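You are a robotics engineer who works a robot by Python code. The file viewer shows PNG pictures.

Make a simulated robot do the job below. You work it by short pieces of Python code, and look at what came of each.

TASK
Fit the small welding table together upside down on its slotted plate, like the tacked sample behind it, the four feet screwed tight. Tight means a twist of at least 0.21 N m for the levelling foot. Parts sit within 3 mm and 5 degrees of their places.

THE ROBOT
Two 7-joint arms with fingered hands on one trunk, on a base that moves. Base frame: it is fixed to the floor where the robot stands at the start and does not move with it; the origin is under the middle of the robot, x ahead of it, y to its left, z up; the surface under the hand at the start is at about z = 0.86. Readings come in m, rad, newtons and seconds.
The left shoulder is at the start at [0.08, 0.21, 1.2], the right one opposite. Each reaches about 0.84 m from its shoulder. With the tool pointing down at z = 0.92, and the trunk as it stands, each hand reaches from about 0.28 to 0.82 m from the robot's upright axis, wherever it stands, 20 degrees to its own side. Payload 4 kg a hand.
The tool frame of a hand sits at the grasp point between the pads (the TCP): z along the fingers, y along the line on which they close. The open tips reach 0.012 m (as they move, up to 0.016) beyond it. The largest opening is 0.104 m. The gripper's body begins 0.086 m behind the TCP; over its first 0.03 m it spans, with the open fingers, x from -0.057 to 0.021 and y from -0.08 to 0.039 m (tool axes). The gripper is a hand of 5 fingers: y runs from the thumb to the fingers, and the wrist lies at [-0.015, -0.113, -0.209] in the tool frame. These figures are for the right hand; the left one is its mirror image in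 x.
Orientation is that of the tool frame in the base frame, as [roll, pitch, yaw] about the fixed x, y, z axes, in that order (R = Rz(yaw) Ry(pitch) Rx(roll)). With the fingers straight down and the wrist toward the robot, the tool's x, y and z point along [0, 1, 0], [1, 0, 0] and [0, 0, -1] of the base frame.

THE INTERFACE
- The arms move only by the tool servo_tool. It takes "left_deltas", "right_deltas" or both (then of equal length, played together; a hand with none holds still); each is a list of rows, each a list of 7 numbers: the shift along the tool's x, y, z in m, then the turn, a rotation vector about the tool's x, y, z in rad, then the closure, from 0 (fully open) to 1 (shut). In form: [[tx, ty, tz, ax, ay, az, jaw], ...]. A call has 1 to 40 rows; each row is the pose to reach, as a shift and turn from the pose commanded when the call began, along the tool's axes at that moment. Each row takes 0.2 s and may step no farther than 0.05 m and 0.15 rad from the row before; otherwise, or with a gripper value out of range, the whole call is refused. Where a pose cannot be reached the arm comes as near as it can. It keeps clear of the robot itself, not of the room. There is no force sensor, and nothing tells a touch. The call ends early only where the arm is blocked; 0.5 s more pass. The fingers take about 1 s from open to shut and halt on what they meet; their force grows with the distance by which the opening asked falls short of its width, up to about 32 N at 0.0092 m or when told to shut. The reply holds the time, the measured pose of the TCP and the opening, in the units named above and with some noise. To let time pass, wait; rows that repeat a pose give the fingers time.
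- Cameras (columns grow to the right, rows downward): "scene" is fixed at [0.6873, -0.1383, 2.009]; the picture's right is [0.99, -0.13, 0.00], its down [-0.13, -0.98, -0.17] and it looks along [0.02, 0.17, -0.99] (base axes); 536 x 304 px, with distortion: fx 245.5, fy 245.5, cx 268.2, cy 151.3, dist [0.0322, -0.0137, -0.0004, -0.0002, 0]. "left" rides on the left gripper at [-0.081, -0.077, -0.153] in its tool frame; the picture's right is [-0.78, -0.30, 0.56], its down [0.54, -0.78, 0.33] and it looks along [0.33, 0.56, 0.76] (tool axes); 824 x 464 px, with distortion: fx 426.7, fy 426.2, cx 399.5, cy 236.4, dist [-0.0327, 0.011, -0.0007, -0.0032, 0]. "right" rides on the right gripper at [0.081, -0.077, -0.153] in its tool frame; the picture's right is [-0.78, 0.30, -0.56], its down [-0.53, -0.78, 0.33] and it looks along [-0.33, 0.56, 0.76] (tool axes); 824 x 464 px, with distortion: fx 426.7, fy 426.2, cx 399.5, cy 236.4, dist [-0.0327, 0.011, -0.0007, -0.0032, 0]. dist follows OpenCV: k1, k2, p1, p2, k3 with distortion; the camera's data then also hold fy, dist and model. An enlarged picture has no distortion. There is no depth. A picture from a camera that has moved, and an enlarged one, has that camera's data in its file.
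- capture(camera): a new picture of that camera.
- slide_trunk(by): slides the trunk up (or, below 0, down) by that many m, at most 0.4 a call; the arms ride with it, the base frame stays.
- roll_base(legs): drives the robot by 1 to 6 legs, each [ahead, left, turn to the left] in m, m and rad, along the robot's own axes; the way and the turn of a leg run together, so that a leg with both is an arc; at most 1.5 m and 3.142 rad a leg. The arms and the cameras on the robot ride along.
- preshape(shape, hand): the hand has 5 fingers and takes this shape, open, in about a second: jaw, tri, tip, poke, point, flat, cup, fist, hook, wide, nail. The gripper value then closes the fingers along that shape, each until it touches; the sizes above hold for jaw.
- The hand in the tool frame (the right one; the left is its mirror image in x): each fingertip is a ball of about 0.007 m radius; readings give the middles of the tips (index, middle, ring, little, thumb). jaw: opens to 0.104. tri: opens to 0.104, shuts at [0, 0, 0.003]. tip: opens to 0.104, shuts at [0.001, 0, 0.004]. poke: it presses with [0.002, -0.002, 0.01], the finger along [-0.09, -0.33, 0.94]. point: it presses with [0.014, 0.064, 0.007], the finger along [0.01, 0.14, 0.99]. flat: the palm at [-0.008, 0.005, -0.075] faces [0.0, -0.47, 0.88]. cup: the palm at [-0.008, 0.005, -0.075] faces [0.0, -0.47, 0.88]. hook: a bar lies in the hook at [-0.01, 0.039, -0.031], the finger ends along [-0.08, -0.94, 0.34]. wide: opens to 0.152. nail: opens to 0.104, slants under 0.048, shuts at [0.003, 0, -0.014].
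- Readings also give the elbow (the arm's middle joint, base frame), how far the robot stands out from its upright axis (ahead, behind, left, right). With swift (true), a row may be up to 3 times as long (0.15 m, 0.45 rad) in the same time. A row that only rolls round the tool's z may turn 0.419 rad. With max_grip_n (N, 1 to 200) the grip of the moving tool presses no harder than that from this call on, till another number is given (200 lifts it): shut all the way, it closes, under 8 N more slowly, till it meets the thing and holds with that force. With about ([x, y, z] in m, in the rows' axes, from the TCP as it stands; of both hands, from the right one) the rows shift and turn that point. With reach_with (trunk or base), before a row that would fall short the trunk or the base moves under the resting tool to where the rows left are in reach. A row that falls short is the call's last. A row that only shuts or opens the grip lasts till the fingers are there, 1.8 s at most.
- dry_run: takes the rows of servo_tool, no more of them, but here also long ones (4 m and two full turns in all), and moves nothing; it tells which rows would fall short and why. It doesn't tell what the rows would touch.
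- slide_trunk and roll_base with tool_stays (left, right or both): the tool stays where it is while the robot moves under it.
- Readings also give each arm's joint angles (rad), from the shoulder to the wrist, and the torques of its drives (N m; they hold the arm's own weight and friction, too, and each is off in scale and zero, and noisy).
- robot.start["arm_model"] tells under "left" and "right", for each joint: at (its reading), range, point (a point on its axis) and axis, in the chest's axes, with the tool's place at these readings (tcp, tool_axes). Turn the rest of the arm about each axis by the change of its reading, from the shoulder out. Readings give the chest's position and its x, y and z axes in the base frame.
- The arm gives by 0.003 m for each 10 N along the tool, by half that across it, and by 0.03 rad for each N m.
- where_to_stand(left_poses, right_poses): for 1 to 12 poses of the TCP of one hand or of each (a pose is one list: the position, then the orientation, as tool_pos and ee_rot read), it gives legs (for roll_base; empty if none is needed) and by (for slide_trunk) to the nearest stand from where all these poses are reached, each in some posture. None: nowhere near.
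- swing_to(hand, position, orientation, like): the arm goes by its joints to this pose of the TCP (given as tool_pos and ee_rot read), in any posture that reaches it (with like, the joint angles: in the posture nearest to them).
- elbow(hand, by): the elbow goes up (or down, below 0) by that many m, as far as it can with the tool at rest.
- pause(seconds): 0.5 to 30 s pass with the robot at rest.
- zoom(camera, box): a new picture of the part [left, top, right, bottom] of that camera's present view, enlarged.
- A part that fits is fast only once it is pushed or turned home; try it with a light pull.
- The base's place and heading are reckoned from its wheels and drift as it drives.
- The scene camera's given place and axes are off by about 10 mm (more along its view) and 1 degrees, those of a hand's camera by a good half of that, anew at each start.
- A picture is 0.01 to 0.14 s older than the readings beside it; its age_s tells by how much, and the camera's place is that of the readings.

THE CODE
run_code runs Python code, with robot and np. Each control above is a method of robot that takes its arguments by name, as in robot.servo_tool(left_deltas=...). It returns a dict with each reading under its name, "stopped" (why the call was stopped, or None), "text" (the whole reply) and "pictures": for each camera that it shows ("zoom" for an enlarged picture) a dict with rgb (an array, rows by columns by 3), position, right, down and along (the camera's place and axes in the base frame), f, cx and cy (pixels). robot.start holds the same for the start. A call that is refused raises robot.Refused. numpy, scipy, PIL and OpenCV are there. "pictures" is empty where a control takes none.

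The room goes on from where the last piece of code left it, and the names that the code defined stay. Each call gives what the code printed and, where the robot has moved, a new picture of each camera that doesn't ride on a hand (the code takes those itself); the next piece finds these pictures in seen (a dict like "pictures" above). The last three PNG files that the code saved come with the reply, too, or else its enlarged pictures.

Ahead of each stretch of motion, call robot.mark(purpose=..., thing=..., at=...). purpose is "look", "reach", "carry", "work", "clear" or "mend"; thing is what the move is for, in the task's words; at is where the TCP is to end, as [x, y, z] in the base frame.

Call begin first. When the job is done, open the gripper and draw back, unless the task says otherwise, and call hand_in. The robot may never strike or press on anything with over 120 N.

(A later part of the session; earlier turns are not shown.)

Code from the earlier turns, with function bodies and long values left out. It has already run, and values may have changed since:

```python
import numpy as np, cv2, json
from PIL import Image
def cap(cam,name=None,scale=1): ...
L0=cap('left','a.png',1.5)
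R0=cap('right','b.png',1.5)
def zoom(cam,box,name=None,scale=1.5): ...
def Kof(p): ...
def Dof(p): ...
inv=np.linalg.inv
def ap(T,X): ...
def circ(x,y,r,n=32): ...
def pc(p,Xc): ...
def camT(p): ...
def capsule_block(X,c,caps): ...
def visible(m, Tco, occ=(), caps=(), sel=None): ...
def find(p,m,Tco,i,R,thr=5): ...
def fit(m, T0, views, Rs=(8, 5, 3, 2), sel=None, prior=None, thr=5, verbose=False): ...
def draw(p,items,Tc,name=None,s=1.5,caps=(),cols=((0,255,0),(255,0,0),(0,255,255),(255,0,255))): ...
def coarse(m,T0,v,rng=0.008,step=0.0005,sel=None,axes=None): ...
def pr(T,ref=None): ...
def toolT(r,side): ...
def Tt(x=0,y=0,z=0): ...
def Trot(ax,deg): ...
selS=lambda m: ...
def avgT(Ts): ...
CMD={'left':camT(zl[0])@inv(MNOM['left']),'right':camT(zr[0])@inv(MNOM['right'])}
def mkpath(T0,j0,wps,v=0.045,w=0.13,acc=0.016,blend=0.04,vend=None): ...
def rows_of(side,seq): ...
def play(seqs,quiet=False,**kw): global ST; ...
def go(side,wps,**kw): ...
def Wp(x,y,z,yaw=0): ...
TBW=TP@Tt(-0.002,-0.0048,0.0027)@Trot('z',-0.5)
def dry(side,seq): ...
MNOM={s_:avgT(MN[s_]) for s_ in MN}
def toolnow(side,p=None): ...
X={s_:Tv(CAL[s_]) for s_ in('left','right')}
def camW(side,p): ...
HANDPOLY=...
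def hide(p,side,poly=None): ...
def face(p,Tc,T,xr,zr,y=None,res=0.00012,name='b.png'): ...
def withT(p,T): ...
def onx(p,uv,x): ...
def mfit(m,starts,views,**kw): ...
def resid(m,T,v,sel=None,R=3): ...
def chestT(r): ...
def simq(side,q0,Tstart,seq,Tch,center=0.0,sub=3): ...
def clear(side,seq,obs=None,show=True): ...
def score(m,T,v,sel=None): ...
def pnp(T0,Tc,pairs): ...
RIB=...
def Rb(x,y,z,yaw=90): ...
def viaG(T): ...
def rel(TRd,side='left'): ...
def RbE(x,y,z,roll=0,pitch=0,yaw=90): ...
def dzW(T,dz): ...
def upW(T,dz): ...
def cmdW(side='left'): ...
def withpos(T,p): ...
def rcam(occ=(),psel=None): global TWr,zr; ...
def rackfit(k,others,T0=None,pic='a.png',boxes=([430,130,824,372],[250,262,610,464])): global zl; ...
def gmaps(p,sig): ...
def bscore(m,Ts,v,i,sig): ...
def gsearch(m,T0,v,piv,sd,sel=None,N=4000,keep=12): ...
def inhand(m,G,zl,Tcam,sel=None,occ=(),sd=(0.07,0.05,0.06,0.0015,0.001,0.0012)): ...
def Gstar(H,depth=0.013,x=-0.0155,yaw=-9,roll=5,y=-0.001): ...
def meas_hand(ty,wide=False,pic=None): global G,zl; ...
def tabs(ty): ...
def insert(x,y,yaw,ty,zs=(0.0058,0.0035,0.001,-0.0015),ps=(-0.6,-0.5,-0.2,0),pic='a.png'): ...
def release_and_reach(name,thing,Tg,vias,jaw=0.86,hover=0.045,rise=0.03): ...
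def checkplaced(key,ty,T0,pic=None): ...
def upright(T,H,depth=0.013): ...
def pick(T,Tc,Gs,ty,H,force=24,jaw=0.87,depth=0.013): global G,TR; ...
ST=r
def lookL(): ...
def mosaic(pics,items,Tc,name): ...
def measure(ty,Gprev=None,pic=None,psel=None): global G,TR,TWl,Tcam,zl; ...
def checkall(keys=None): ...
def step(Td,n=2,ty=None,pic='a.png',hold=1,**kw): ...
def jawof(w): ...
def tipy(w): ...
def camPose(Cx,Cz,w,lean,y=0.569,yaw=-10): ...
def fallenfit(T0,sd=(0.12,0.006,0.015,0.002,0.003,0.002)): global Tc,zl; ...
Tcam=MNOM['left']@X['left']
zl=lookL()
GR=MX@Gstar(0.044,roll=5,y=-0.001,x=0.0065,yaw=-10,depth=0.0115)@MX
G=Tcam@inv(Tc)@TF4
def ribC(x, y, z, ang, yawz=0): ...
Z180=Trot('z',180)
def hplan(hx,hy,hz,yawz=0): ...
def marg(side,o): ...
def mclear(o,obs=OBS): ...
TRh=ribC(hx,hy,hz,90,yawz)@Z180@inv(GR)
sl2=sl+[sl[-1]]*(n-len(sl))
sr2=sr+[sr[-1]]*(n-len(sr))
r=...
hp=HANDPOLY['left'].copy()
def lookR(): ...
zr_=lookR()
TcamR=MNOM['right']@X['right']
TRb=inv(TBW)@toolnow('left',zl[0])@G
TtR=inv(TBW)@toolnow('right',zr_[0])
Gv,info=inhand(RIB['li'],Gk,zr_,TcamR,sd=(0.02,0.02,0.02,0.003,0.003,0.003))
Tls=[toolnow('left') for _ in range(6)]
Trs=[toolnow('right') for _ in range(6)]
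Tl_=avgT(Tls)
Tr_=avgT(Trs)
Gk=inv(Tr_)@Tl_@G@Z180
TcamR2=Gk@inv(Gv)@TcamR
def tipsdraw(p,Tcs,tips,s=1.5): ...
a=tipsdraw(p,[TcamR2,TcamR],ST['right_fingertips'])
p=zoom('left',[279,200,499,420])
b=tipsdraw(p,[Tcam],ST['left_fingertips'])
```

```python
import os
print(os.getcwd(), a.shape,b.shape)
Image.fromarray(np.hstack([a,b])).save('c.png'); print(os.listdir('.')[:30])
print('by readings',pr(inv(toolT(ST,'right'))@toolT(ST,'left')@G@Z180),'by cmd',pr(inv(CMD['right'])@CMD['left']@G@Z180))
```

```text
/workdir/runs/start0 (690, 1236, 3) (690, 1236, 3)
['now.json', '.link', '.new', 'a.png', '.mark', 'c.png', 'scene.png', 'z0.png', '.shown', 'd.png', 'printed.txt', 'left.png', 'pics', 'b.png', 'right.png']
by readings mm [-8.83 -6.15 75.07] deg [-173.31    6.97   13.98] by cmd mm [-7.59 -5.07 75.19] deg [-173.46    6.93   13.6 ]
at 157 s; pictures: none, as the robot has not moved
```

View /workdir/runs/start0/c.png

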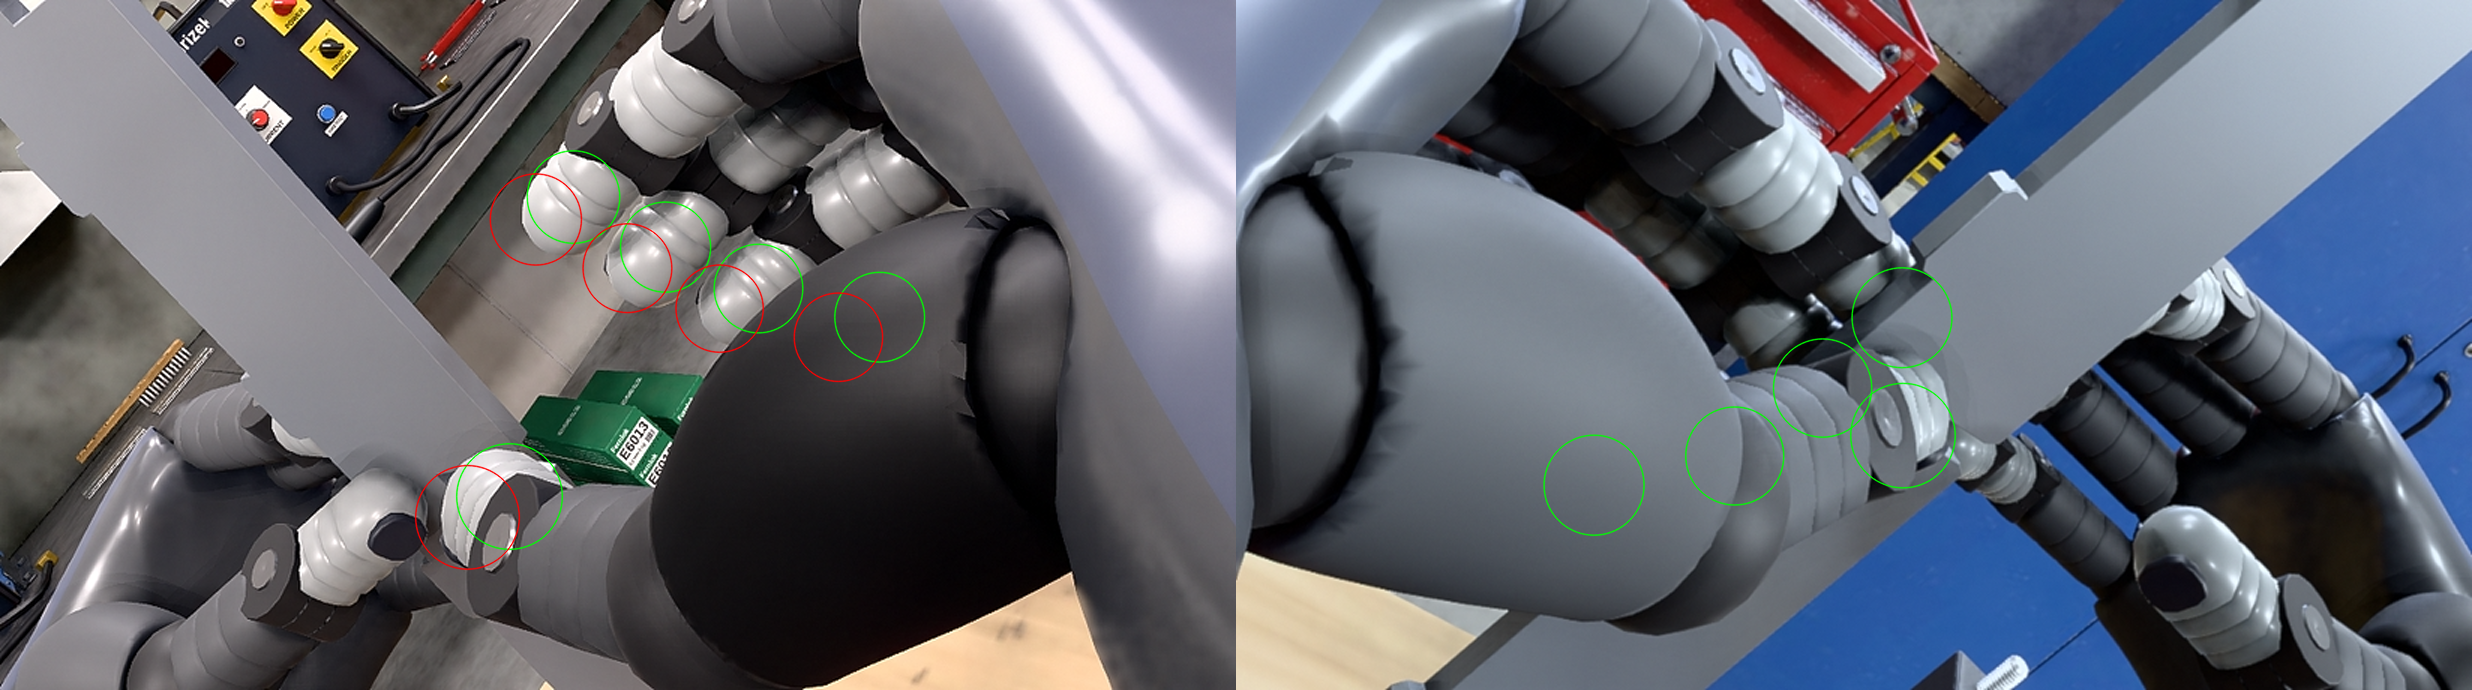

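```python
Gk2=Gk.copy(); Gk2[:3,3]=np.array([-8.6,-6.0,75.2])*1e-3
TcamR3=Gk2@inv(Gv)@TcamR; print('X right new',pr(inv(MNOM['right'])@TcamR3))
nomtips=[[0.006,0.0233,0.004],[-0.011,0.0233,0.004],[-0.0275,0.024,0],[0,-0.024,0.003]]
p=zoom('right',[330,220,490,400]); a=tipsdraw(p,[TcamR3,TcamR2],nomtips,s=2)
Image.fromarray(a).save('d.png')
```

```text
X right new mm [-0.78  2.08 -0.29] deg [ 0.56  0.23 -0.54]
at 157 s; pictures: d.png
```

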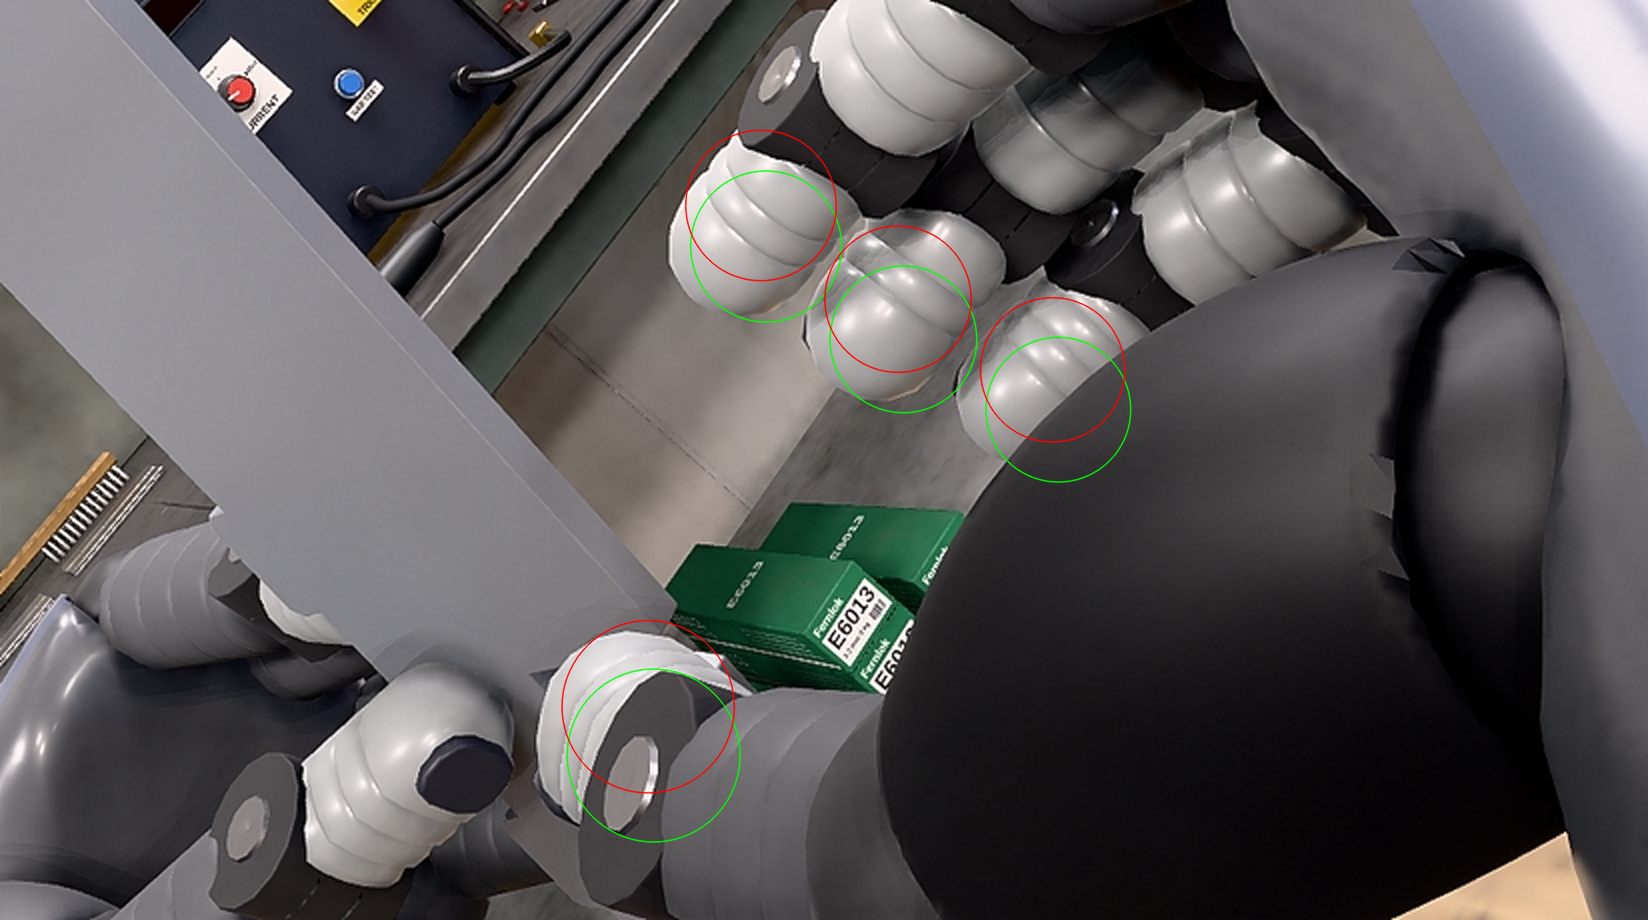

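View /workdir/runs/start0/d.png

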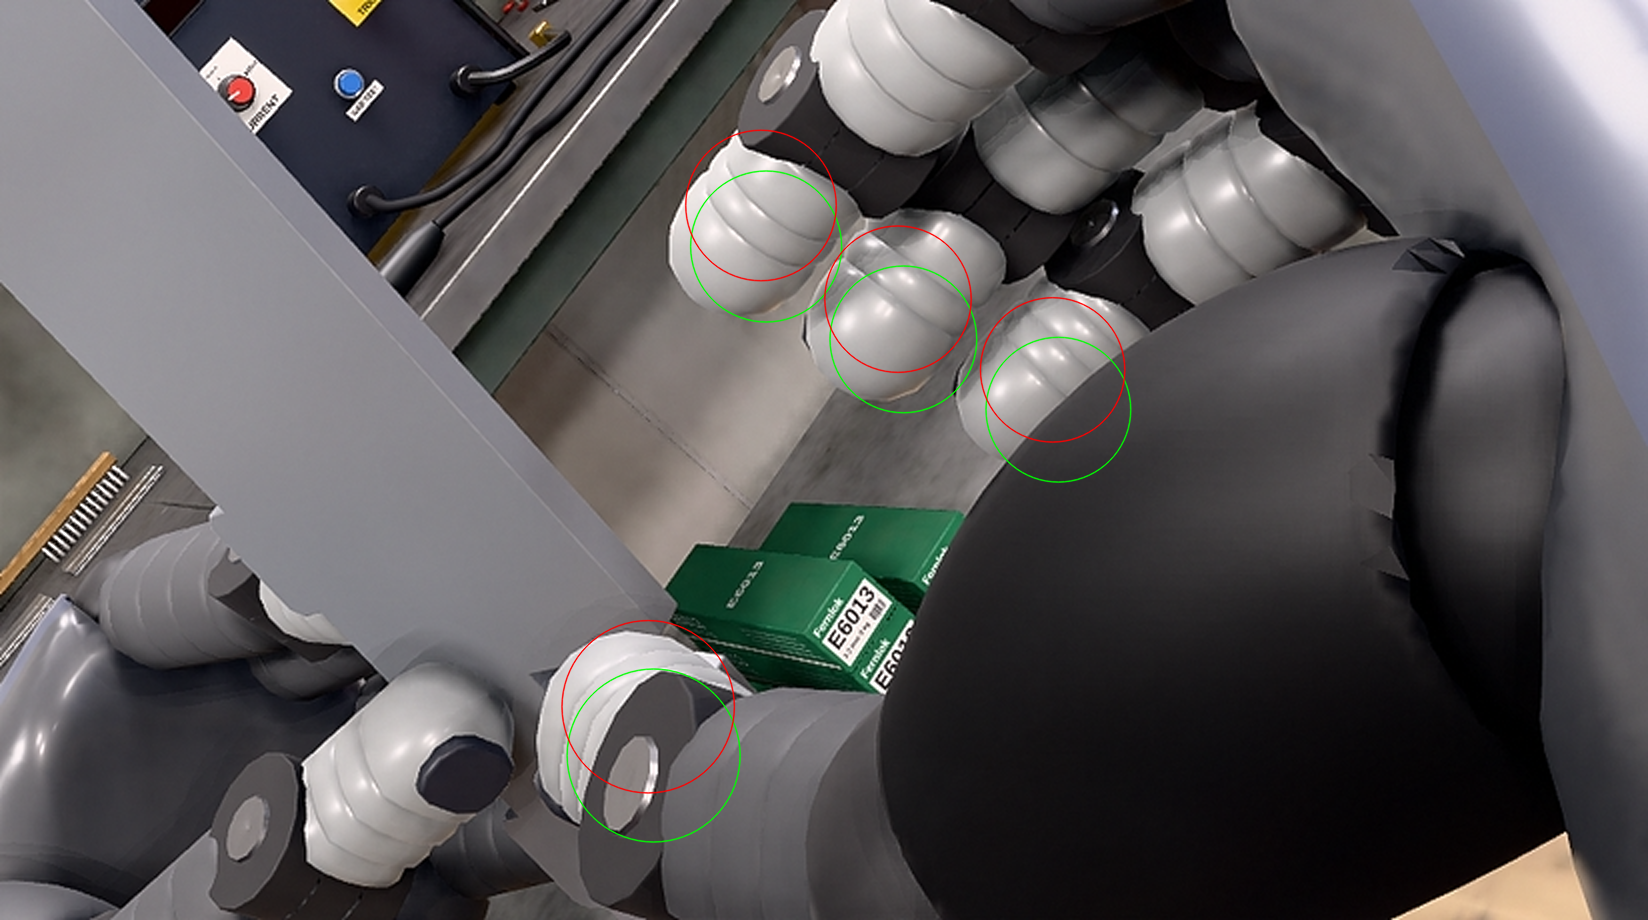

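```python
def undist(p,s=1):
    im=cv2.undistort(np.asarray(p['rgb']).astype(np.uint8),Kof(p),Dof(p)); q=dict(p); q['rgb']=im; return q
tR=np.array([[0.006,0.059,0.003],[-0.011,0.059,0.004],[-0.028,0.06,0],[0,-0.06,0.002]]); tL=tR*[-1,1,1]
a=tipsdraw(undist(L0),[Tcam],tL,s=4)[:,::-1]; b=tipsdraw(undist(R0),[TcamR3],tR,s=4)
print(a.shape)
ul=pc(L0,ap(inv(Tcam),tL)); ur=pc(R0,ap(inv(TcamR3),tR)); print(ul,ur)
def crop(im,u,w=260,h=200): 
    im=cv2.copyMakeBorder(np.ascontiguousarray(im),400,400,400,400,cv2.BORDER_CONSTANT); x,y=int(u[0])+400,int(u[1])+400; return im[y-h:y+h,x-w:x+w]
fl=lambda u:(824*4-1-((u[0]+.5)*4-.5),(u[1]+.5)*4-.5); fr=lambda u:((u[0]+.5)*4-.5,(u[1]+.5)*4-.5)
Image.fromarray(np.vstack([np.hstack([crop(a,fl(ul[1])),crop(a,fl(ul[3]))]),np.hstack([crop(b,fr(ur[1])),crop(b,fr(ur[3]))])])).resize((1560,1200)).save('d.png')
```

```text
(1856, 3296, 3)
[[374.8836 207.9635]
 [351.2275 227.3144]
 [321.9494 241.0573]
 [452.1812 469.1466]] [[420.8751 211.7139]
 [443.8758 230.5496]
 [472.3382 243.9751]
 [344.9838 462.9266]]
at 157 s; pictures: d.png
```

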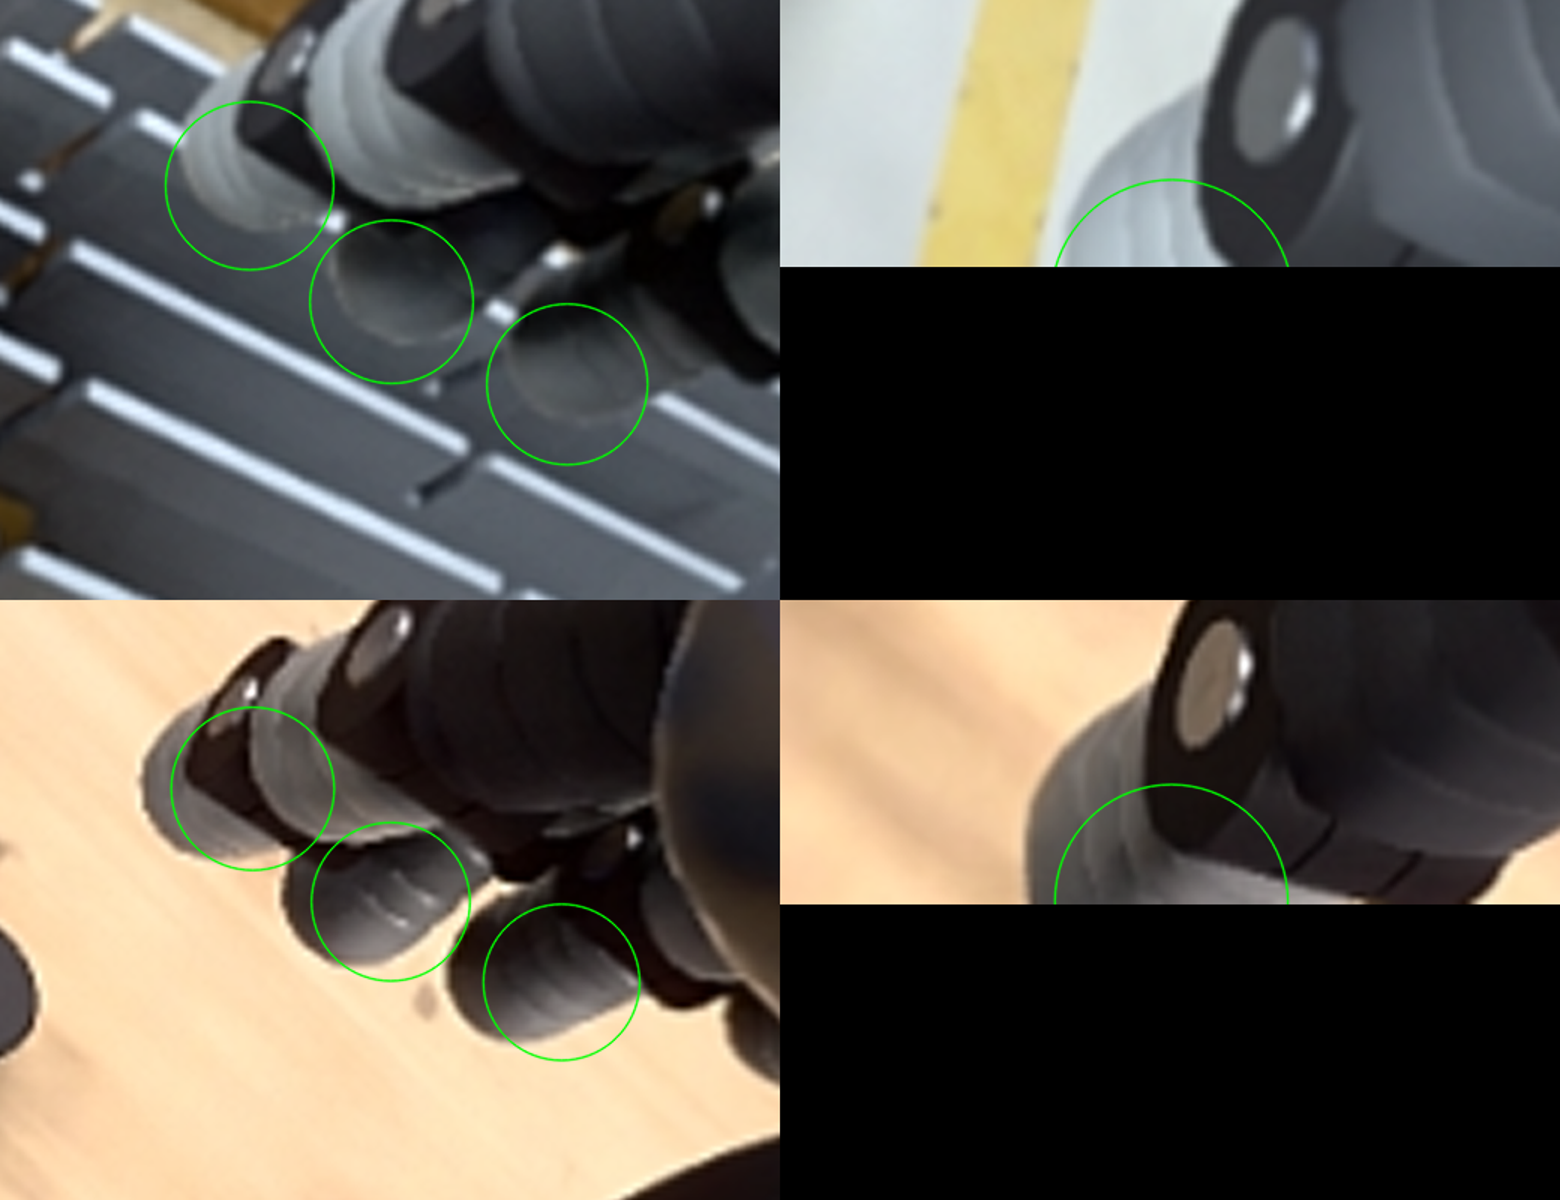

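```python
Gk4=Gk.copy(); Gk4[:3,3]=np.array([-9.2,-5.9,69.7])*1e-3
TcamR=Gk4@inv(Gv)@TcamR; X['right']=inv(MNOM['right'])@TcamR; print(pr(X['right']))
Gdes=Tt(0,-0.001,0.003)@Trot('z',11)@Trot('y',5)@Trot('x',185)@Tt(-0.0062,0,-0.0305)
Tt_=CMD['right']@Gk4@inv(Gdes); print(pr(Tt_,CMD['right']))
robot.mark(purpose='mend',thing='dropped long rib (right hand takes it)',at=[float(a) for a in Tt_[:3,3]])
seq=go('right',[(Tt_,0.8)],v=0.014,acc=0.008); play({'right':seq})
def meas_handR(ty,wide=False,pic=None):
    global GRh,zr_
    zr_=lookR(); Gp=GRh; GRh,info=fit(RIB[ty],GRh,[dict(pics=zr_,T=TcamR)],Rs=(10,6,4,3,2,2))
    if wide or info['inl']<0.88*info['n'] or info['sg']>0.36 or info['n']<350:
        G2,i2=inhand(RIB[ty],Gp,zr_,TcamR)
        if i2['inl']>info['inl']: GRh,info=G2,i2
    print('in right hand',pr(GRh),info['n'],info['inl'],info['sg'])
    if pic: mosaic(zr_,[(RIB[ty],GRh)],TcamR,pic)
GRh=Gdes.copy(); meas_handR('li',pic='a.png'); print('want',pr(Gdes)); print(ST['right_fingertips'])
p=zoom('left',[330,230,560,420],'b.png')
```

```text
mm [ 2.78  0.5  -4.22] deg [ 0.56  0.23 -0.54]
mm [-7.8  -0.81 35.9 ] deg [1.25 2.25 2.62]
t 158.5 right rows 5 err mm [ 2.15  2.08 -1.47] deg [ 0.04  0.14 -0.45] open 0.0224 elbowW [-0.326 -0.021  0.311] q [-0.946, 0.799, 1.429, 0.932, 0.934, -1.325, -0.473] chest 1.389
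in right hand mm [-2.26 -6.61 33.02] deg [-168.74    3.39    1.72] 667 577 0.35
want mm [-2.96 -4.28 33.81] deg [-175.    5.   11.]
[[0.0063, 0.0165, 0.0032], [-0.011, 0.017, 0.0033], [-0.0272, 0.0181, -0.0001], [-0.0432, 0.0203, -0.012], [-0.0001, -0.0154, 0.0022]]
at 159 s; pictures: scene, a.png, b.png
```

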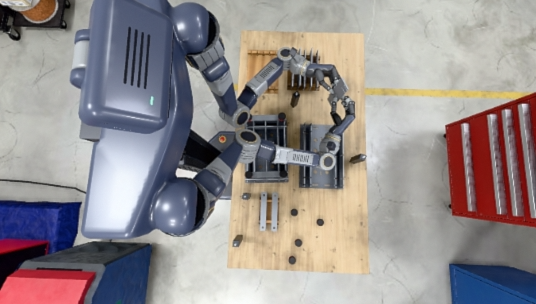

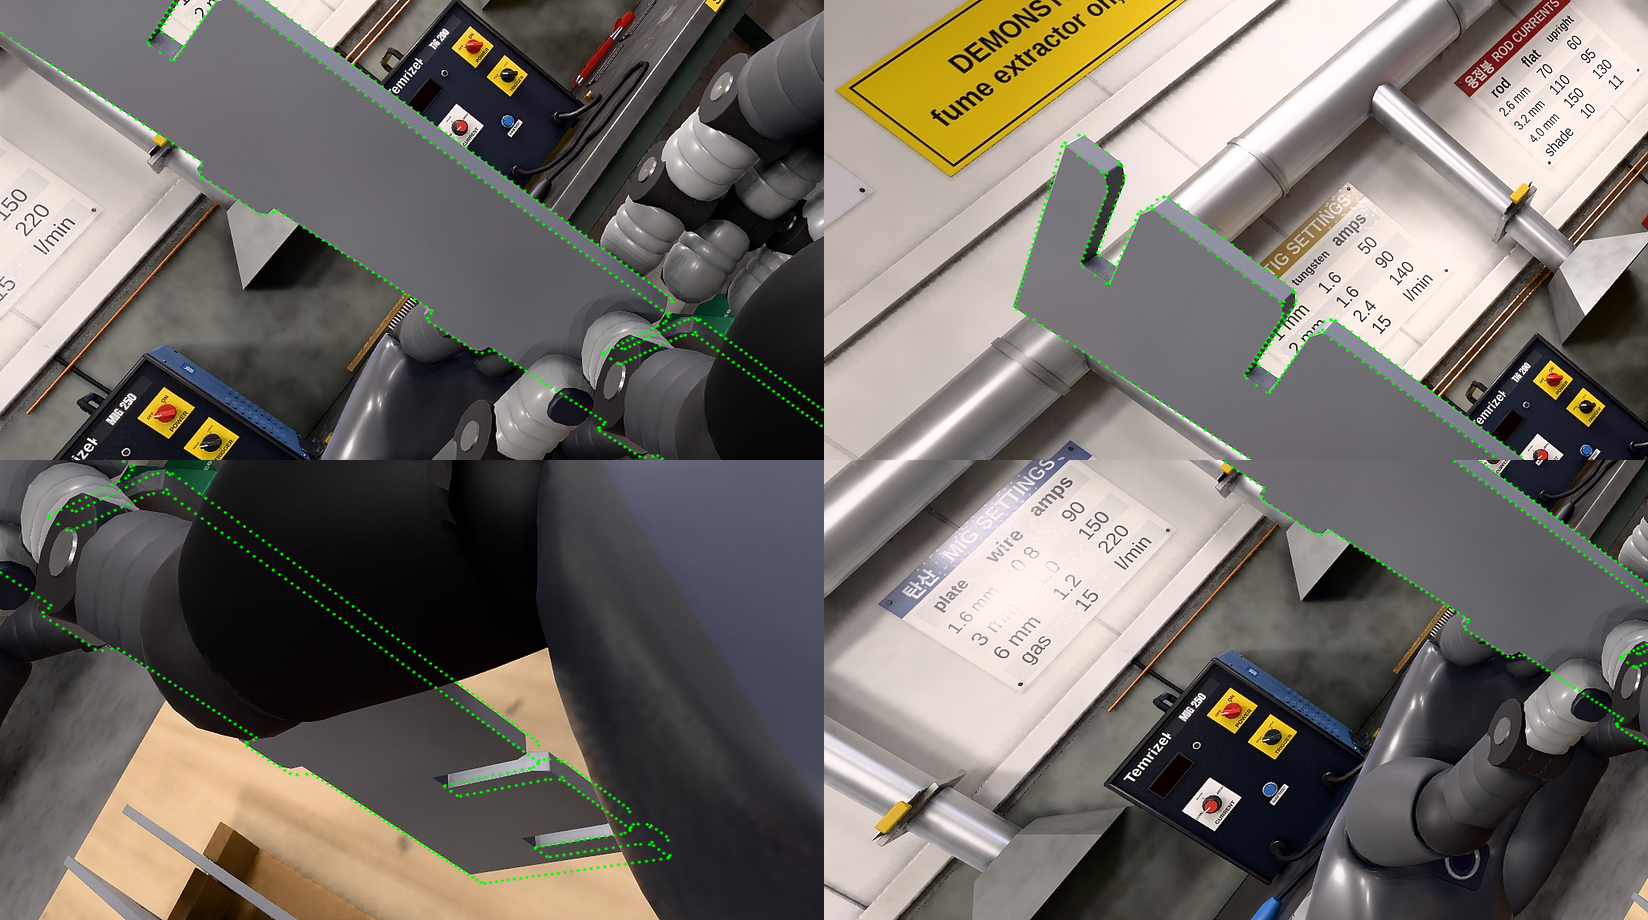

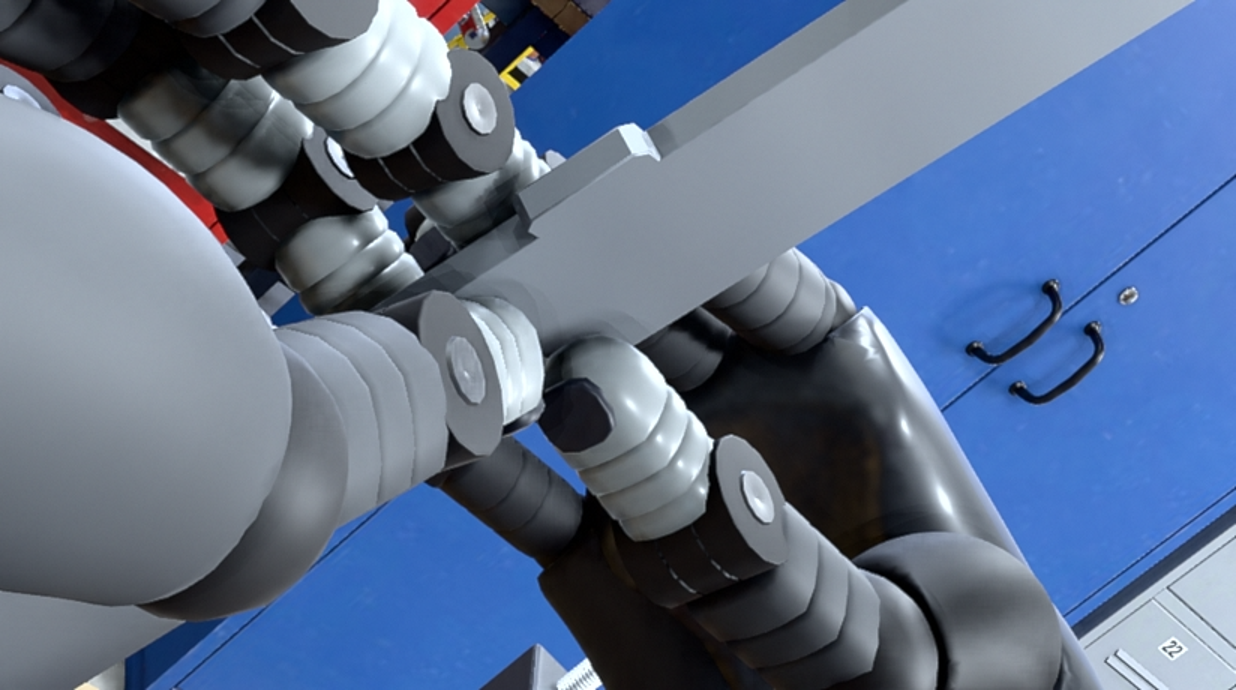

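```python
info=meas_hand('li',wide=True,pic='a.png'); meas_handR('li',pic='b.png')
print(ST['left_fingertips'],ST['left_gripper_width']); print(ST['text'][:1200])
```

```text
in hand mm [ 1.41 -1.58 -8.94] deg [-2.41  5.8  -3.84] 633 567 0.23
in right hand mm [-1.82 -5.77 34.98] deg [-168.36    3.92    1.45] 761 693 0.27
[[-0.0114, 0.0042, 0.0038], [0.0102, 0.0029, 0.0046], [0.0279, 0.0019, 0.0008], [0.0425, 0.0009, -0.0123], [0.0006, -0.0093, 0.0033]] 0.0
time: 158.5
left_tool_pos: [0.9757, 0.1851, 1.1266]
left_ee_rot: [1.495, 1.378, 0.19]
left_gripper_width: 0.0
left_shape: jaw
left_fingertips: [[-0.0114, 0.0042, 0.0038], [0.0102, 0.0029, 0.0046], [0.0279, 0.0019, 0.0008], [0.0425, 0.0009, -0.0123], [0.0006, -0.0093, 0.0033]]
left_joint angles: [-0.867, 0.365, 1.773, 1.504, 1.368, -1.391, -0.312]
left_joint torques: [0.38, 6.46, -1.22, 5.28, 3.32, -0.39, 0.07]
left_elbow: [0.5852, 0.1613, 1.1073]
right_tool_pos: [0.9825, 0.1551, 1.1284]
right_ee_rot: [1.297, -1.428, -2.759]
right_gripper_width: 0.0224
right_shape: jaw
right_fingertips: [[0.0063, 0.0165, 0.0032], [-0.011, 0.017, 0.0033], [-0.0272, 0.0181, -0.0001], [-0.0432, 0.0203, -0.012], [-0.0001, -0.0154, 0.0022]]
right_joint angles: [-0.946, 0.799, 1.429, 0.932, 0.934, -1.325, -0.473]
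right_joint torques: [2.96, 13.22, -1.85, 4.73, 1.4, -0.61, -0.05]
right_elbow: [0.6162, 0.014, 1.1783]
right joints allow a turn about the tool's z of: [2.094, -0.698]
trunk travel left (down, up): [-0.765, 0.075]
robot x, y, heading: [0.4359, 0.0725, -0.172]
stands out: [0.593, 0.27, 0.401, 0.3]
chest position: [0.4385, 0.0724, 1.389]
chest axes: [[0.9859, -0.1674, -0.0028], [0.1674, 0.9859, -0
at 159 s; pictures: a.png, b.png
```

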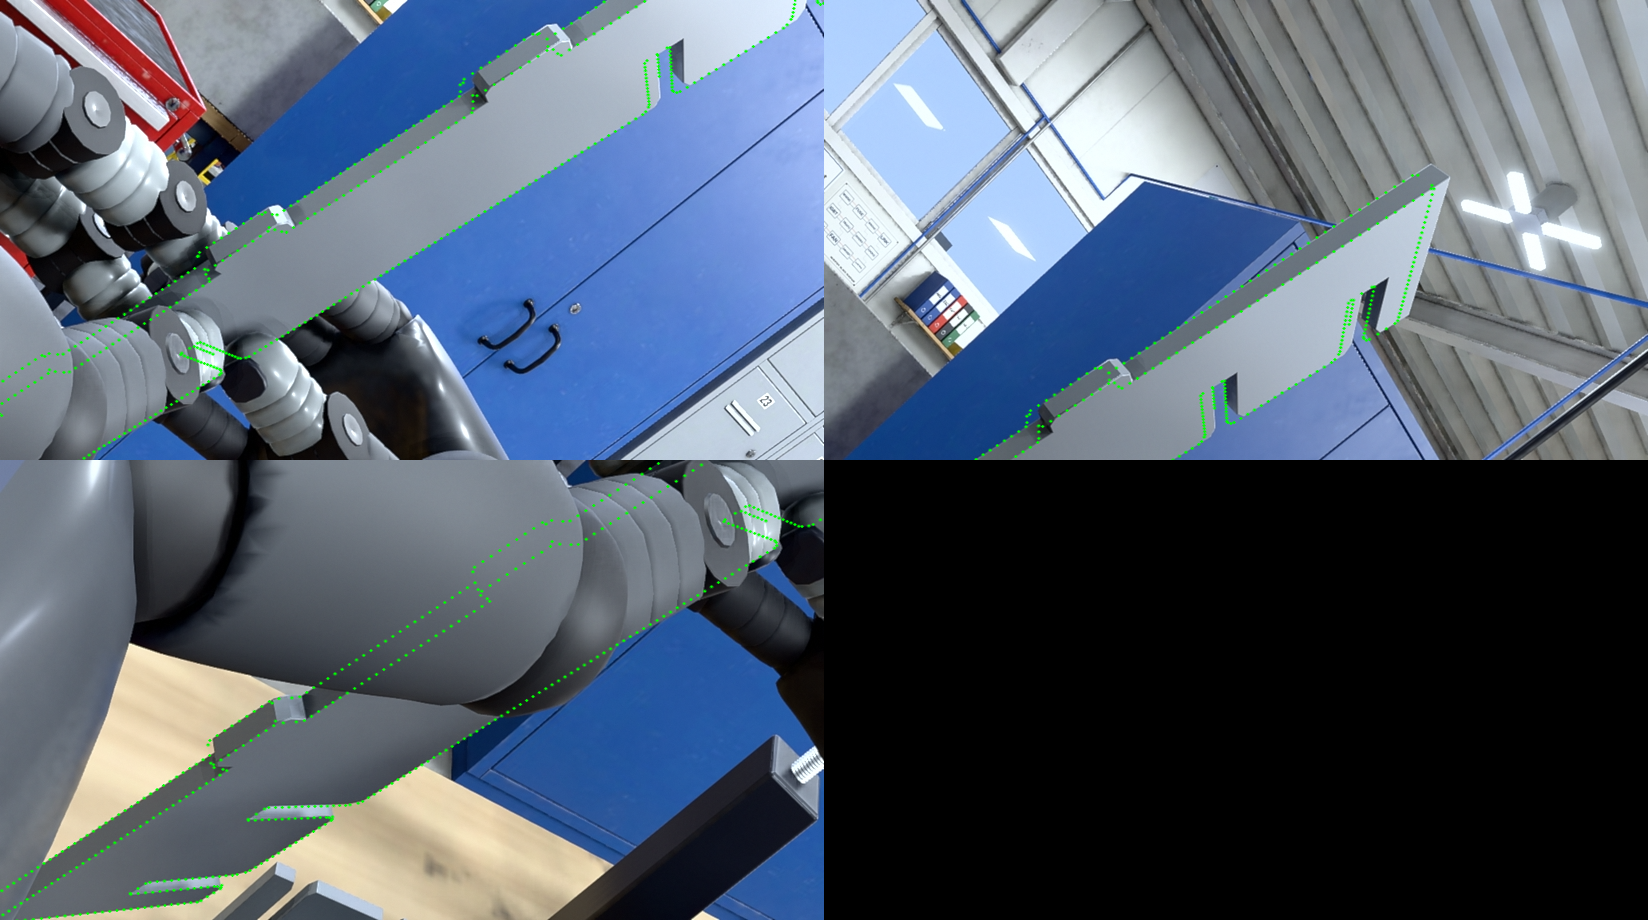

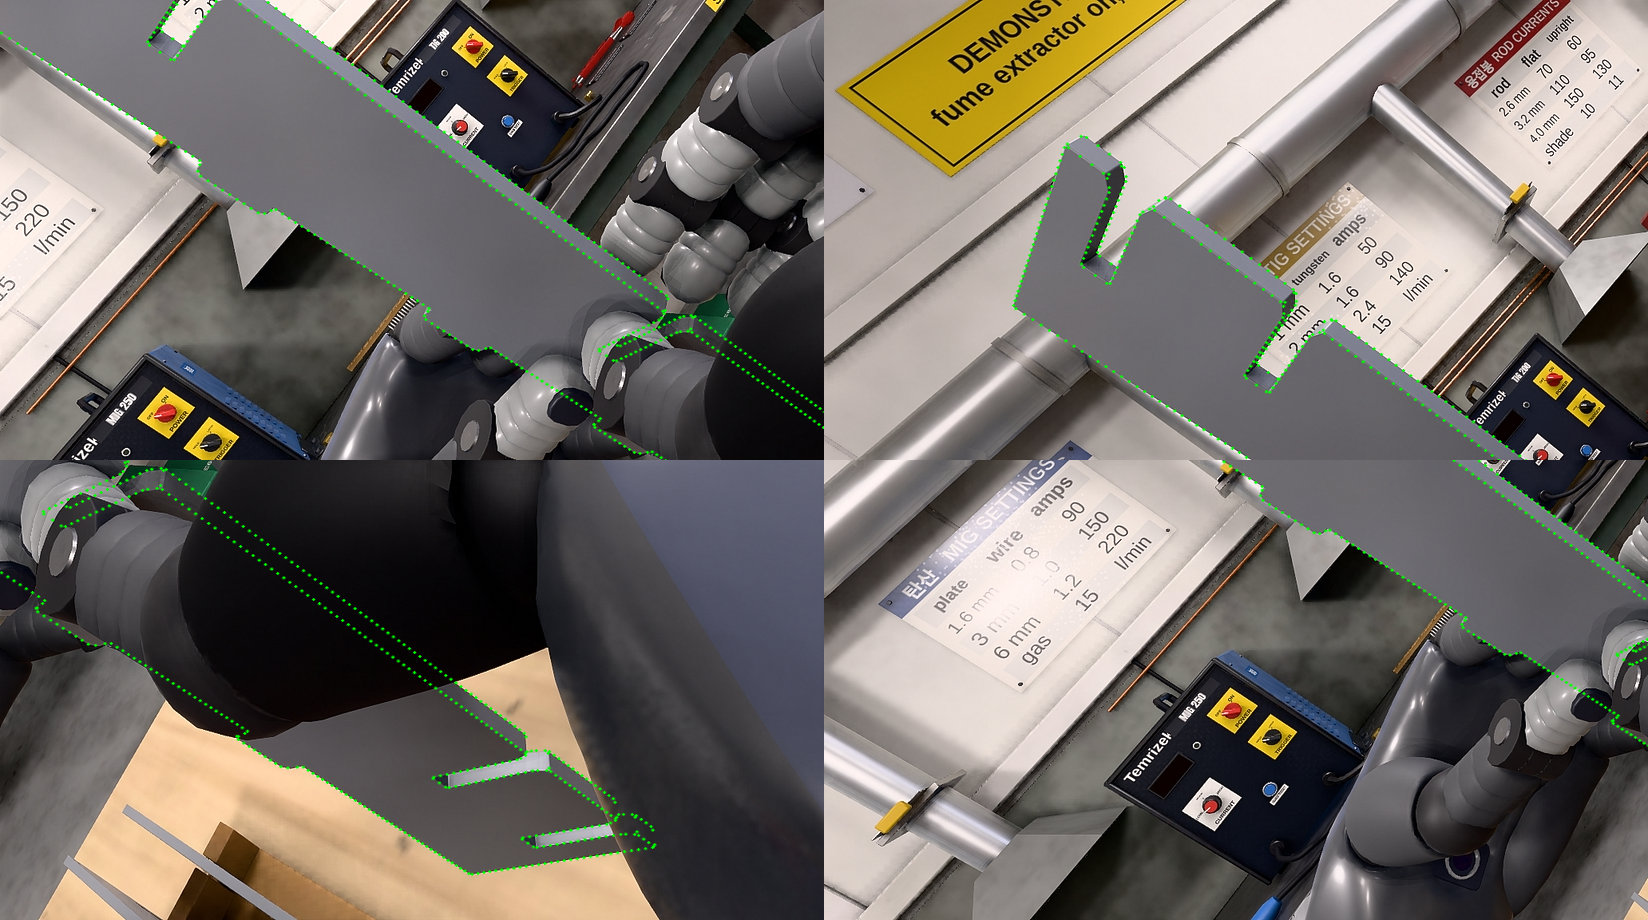

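```python
Gdes=Tt(0,-0.001,0.003)@Trot('z',7)@Trot('y',4)@Trot('x',187)@Tt(-0.0064,0,-0.031)
Tt_=CMD['right']@GRh@inv(Gdes); print(pr(Tt_,CMD['right']))
seq=go('right',[(Tt_,0.86)],v=0.014,acc=0.012,w=0.06); print(len(seq))
play({'right':seq,'left':[(CMD['left'],1)]},max_grip_n=17)
GRh=Gdes.copy(); meas_handR('li',wide=True,pic='a.png'); print('want',pr(Gdes)); print(ST['right_fingertips'],ST['left_fingertips'])
def gp(G_,H=0.044):
    # where the rib's mid line meets the ball depth
    a=ap(G_,[0,0,0]); d=G_[:3,2]; s=(0.003-a[2])/d[2]; q=a+s*d; return 'notch x %.1f y %.1f depth %.1f'%(q[0]*1e3,q[1]*1e3,(H-s)*1e3)
print(gp(GRh))
```

```text
mm [2.43 1.83 1.34] deg [ 4.6   0.5  -5.85]
4
t 159.8 right rows 4 err mm [ 1.35  0.27 -0.72] deg [-0.04  0.01  0.01] open 0.0146 elbowW [-0.3   -0.028  0.318] q [-0.831, 0.827, 1.365, 0.794, 0.934, -1.393, -0.595] chest 1.389
t 159.8 left rows 4 err mm [-1.05  0.49 -0.03] deg [-0.14  0.05 -0.22] open 0.0 elbowW [-0.38   0.116  0.242] q [-0.867, 0.365, 1.773, 1.504, 1.37, -1.388, -0.311] chest 1.389
in right hand mm [-3.56 -4.44 33.09] deg [-169.44    7.42   13.52] 596 545 0.32
want mm [-3.75 -5.27 34.14] deg [-173.    4.    7.]
[[0.0071, 0.0109, 0.0018], [-0.0112, 0.0117, 0.0017], [-0.0271, 0.0118, 0.0], [-0.0422, 0.0137, -0.0113], [0.0009, -0.0057, 0.0012]] [[-0.0069, 0.0056, 0.0042], [0.0109, 0.0039, 0.0044], [0.0283, 0.0, -0.0002], [0.0425, 0.0009, -0.0123], [0.0002, -0.0088, 0.004]]
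notch x -8.7 y 0.2 depth 13.1
at 160 s; pictures: scene, a.png
```

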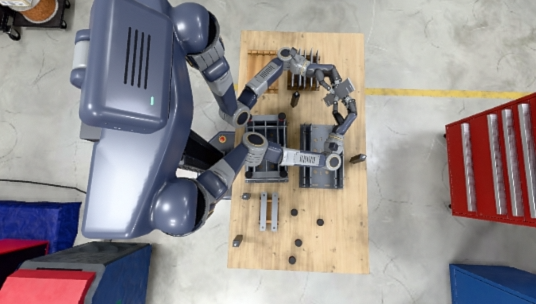

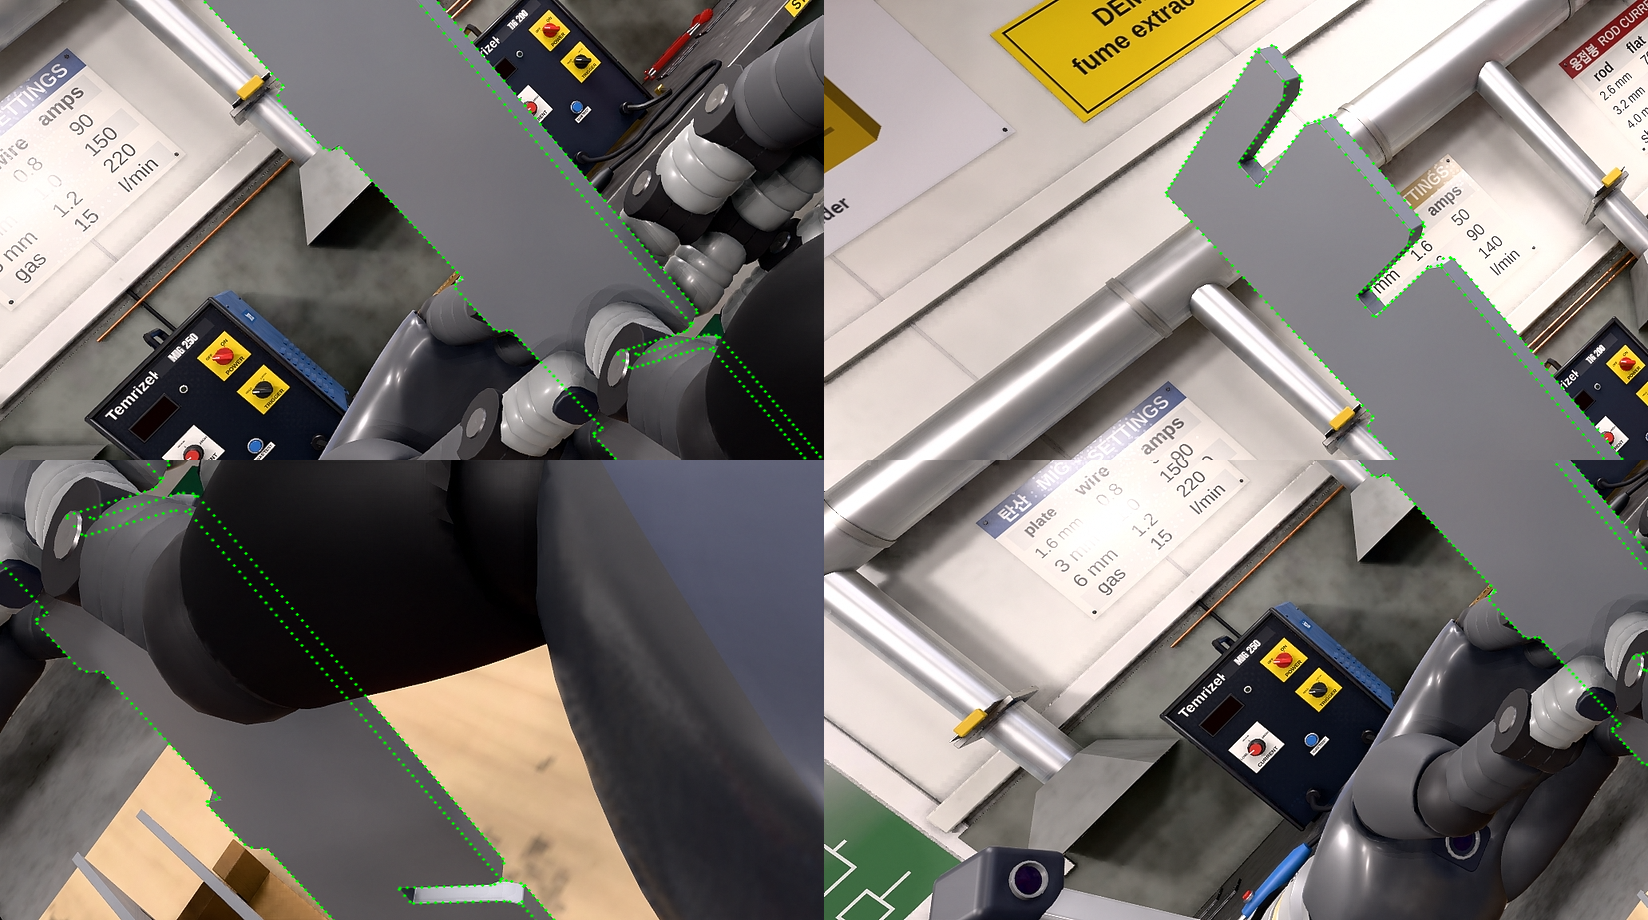

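```python
play({'right':[(CMD['right'],1)],'left':[(CMD['left'],1)]},max_grip_n=17)
meas_handR('li',pic='a.png'); print(gp(GRh)); print(ST['right_fingertips'],ST['left_fingertips'])
p=zoom('left',[330,230,560,420],'b.png')
```

```text
t 161.5 right rows 1 err mm [ 0.7   2.2  -1.32] deg [-0.42 -0.19  0.05] open 0.0 elbowW [-0.304 -0.031  0.318] q [-0.831, 0.829, 1.367, 0.794, 0.934, -1.391, -0.593] chest 1.389
t 161.5 left rows 1 err mm [-0.66 -0.13  0.03] deg [ 0.15  0.08 -0.34] open 0.0 elbowW [-0.38   0.115  0.247] q [-0.867, 0.363, 1.773, 1.504, 1.368, -1.391, -0.311] chest 1.389
in right hand mm [-3.27 -6.35 34.09] deg [-172.9     7.28    9.12] 681 570 0.36
notch x -7.8 y -3.1 depth 12.4
[[0.0056, 0.0057, 0.0034], [-0.0115, 0.0027, 0.0041], [-0.0277, 0.0043, 0.0001], [-0.0431, 0.006, -0.012], [-0.0002, -0.0132, 0.0036]] [[-0.0092, 0.0044, 0.0033], [0.0106, 0.0035, 0.0041], [0.0282, 0.0011, 0.0], [0.0425, 0.0009, -0.0123], [-0.0009, -0.0101, 0.0036]]
at 162 s; pictures: scene, a.png, b.png
```

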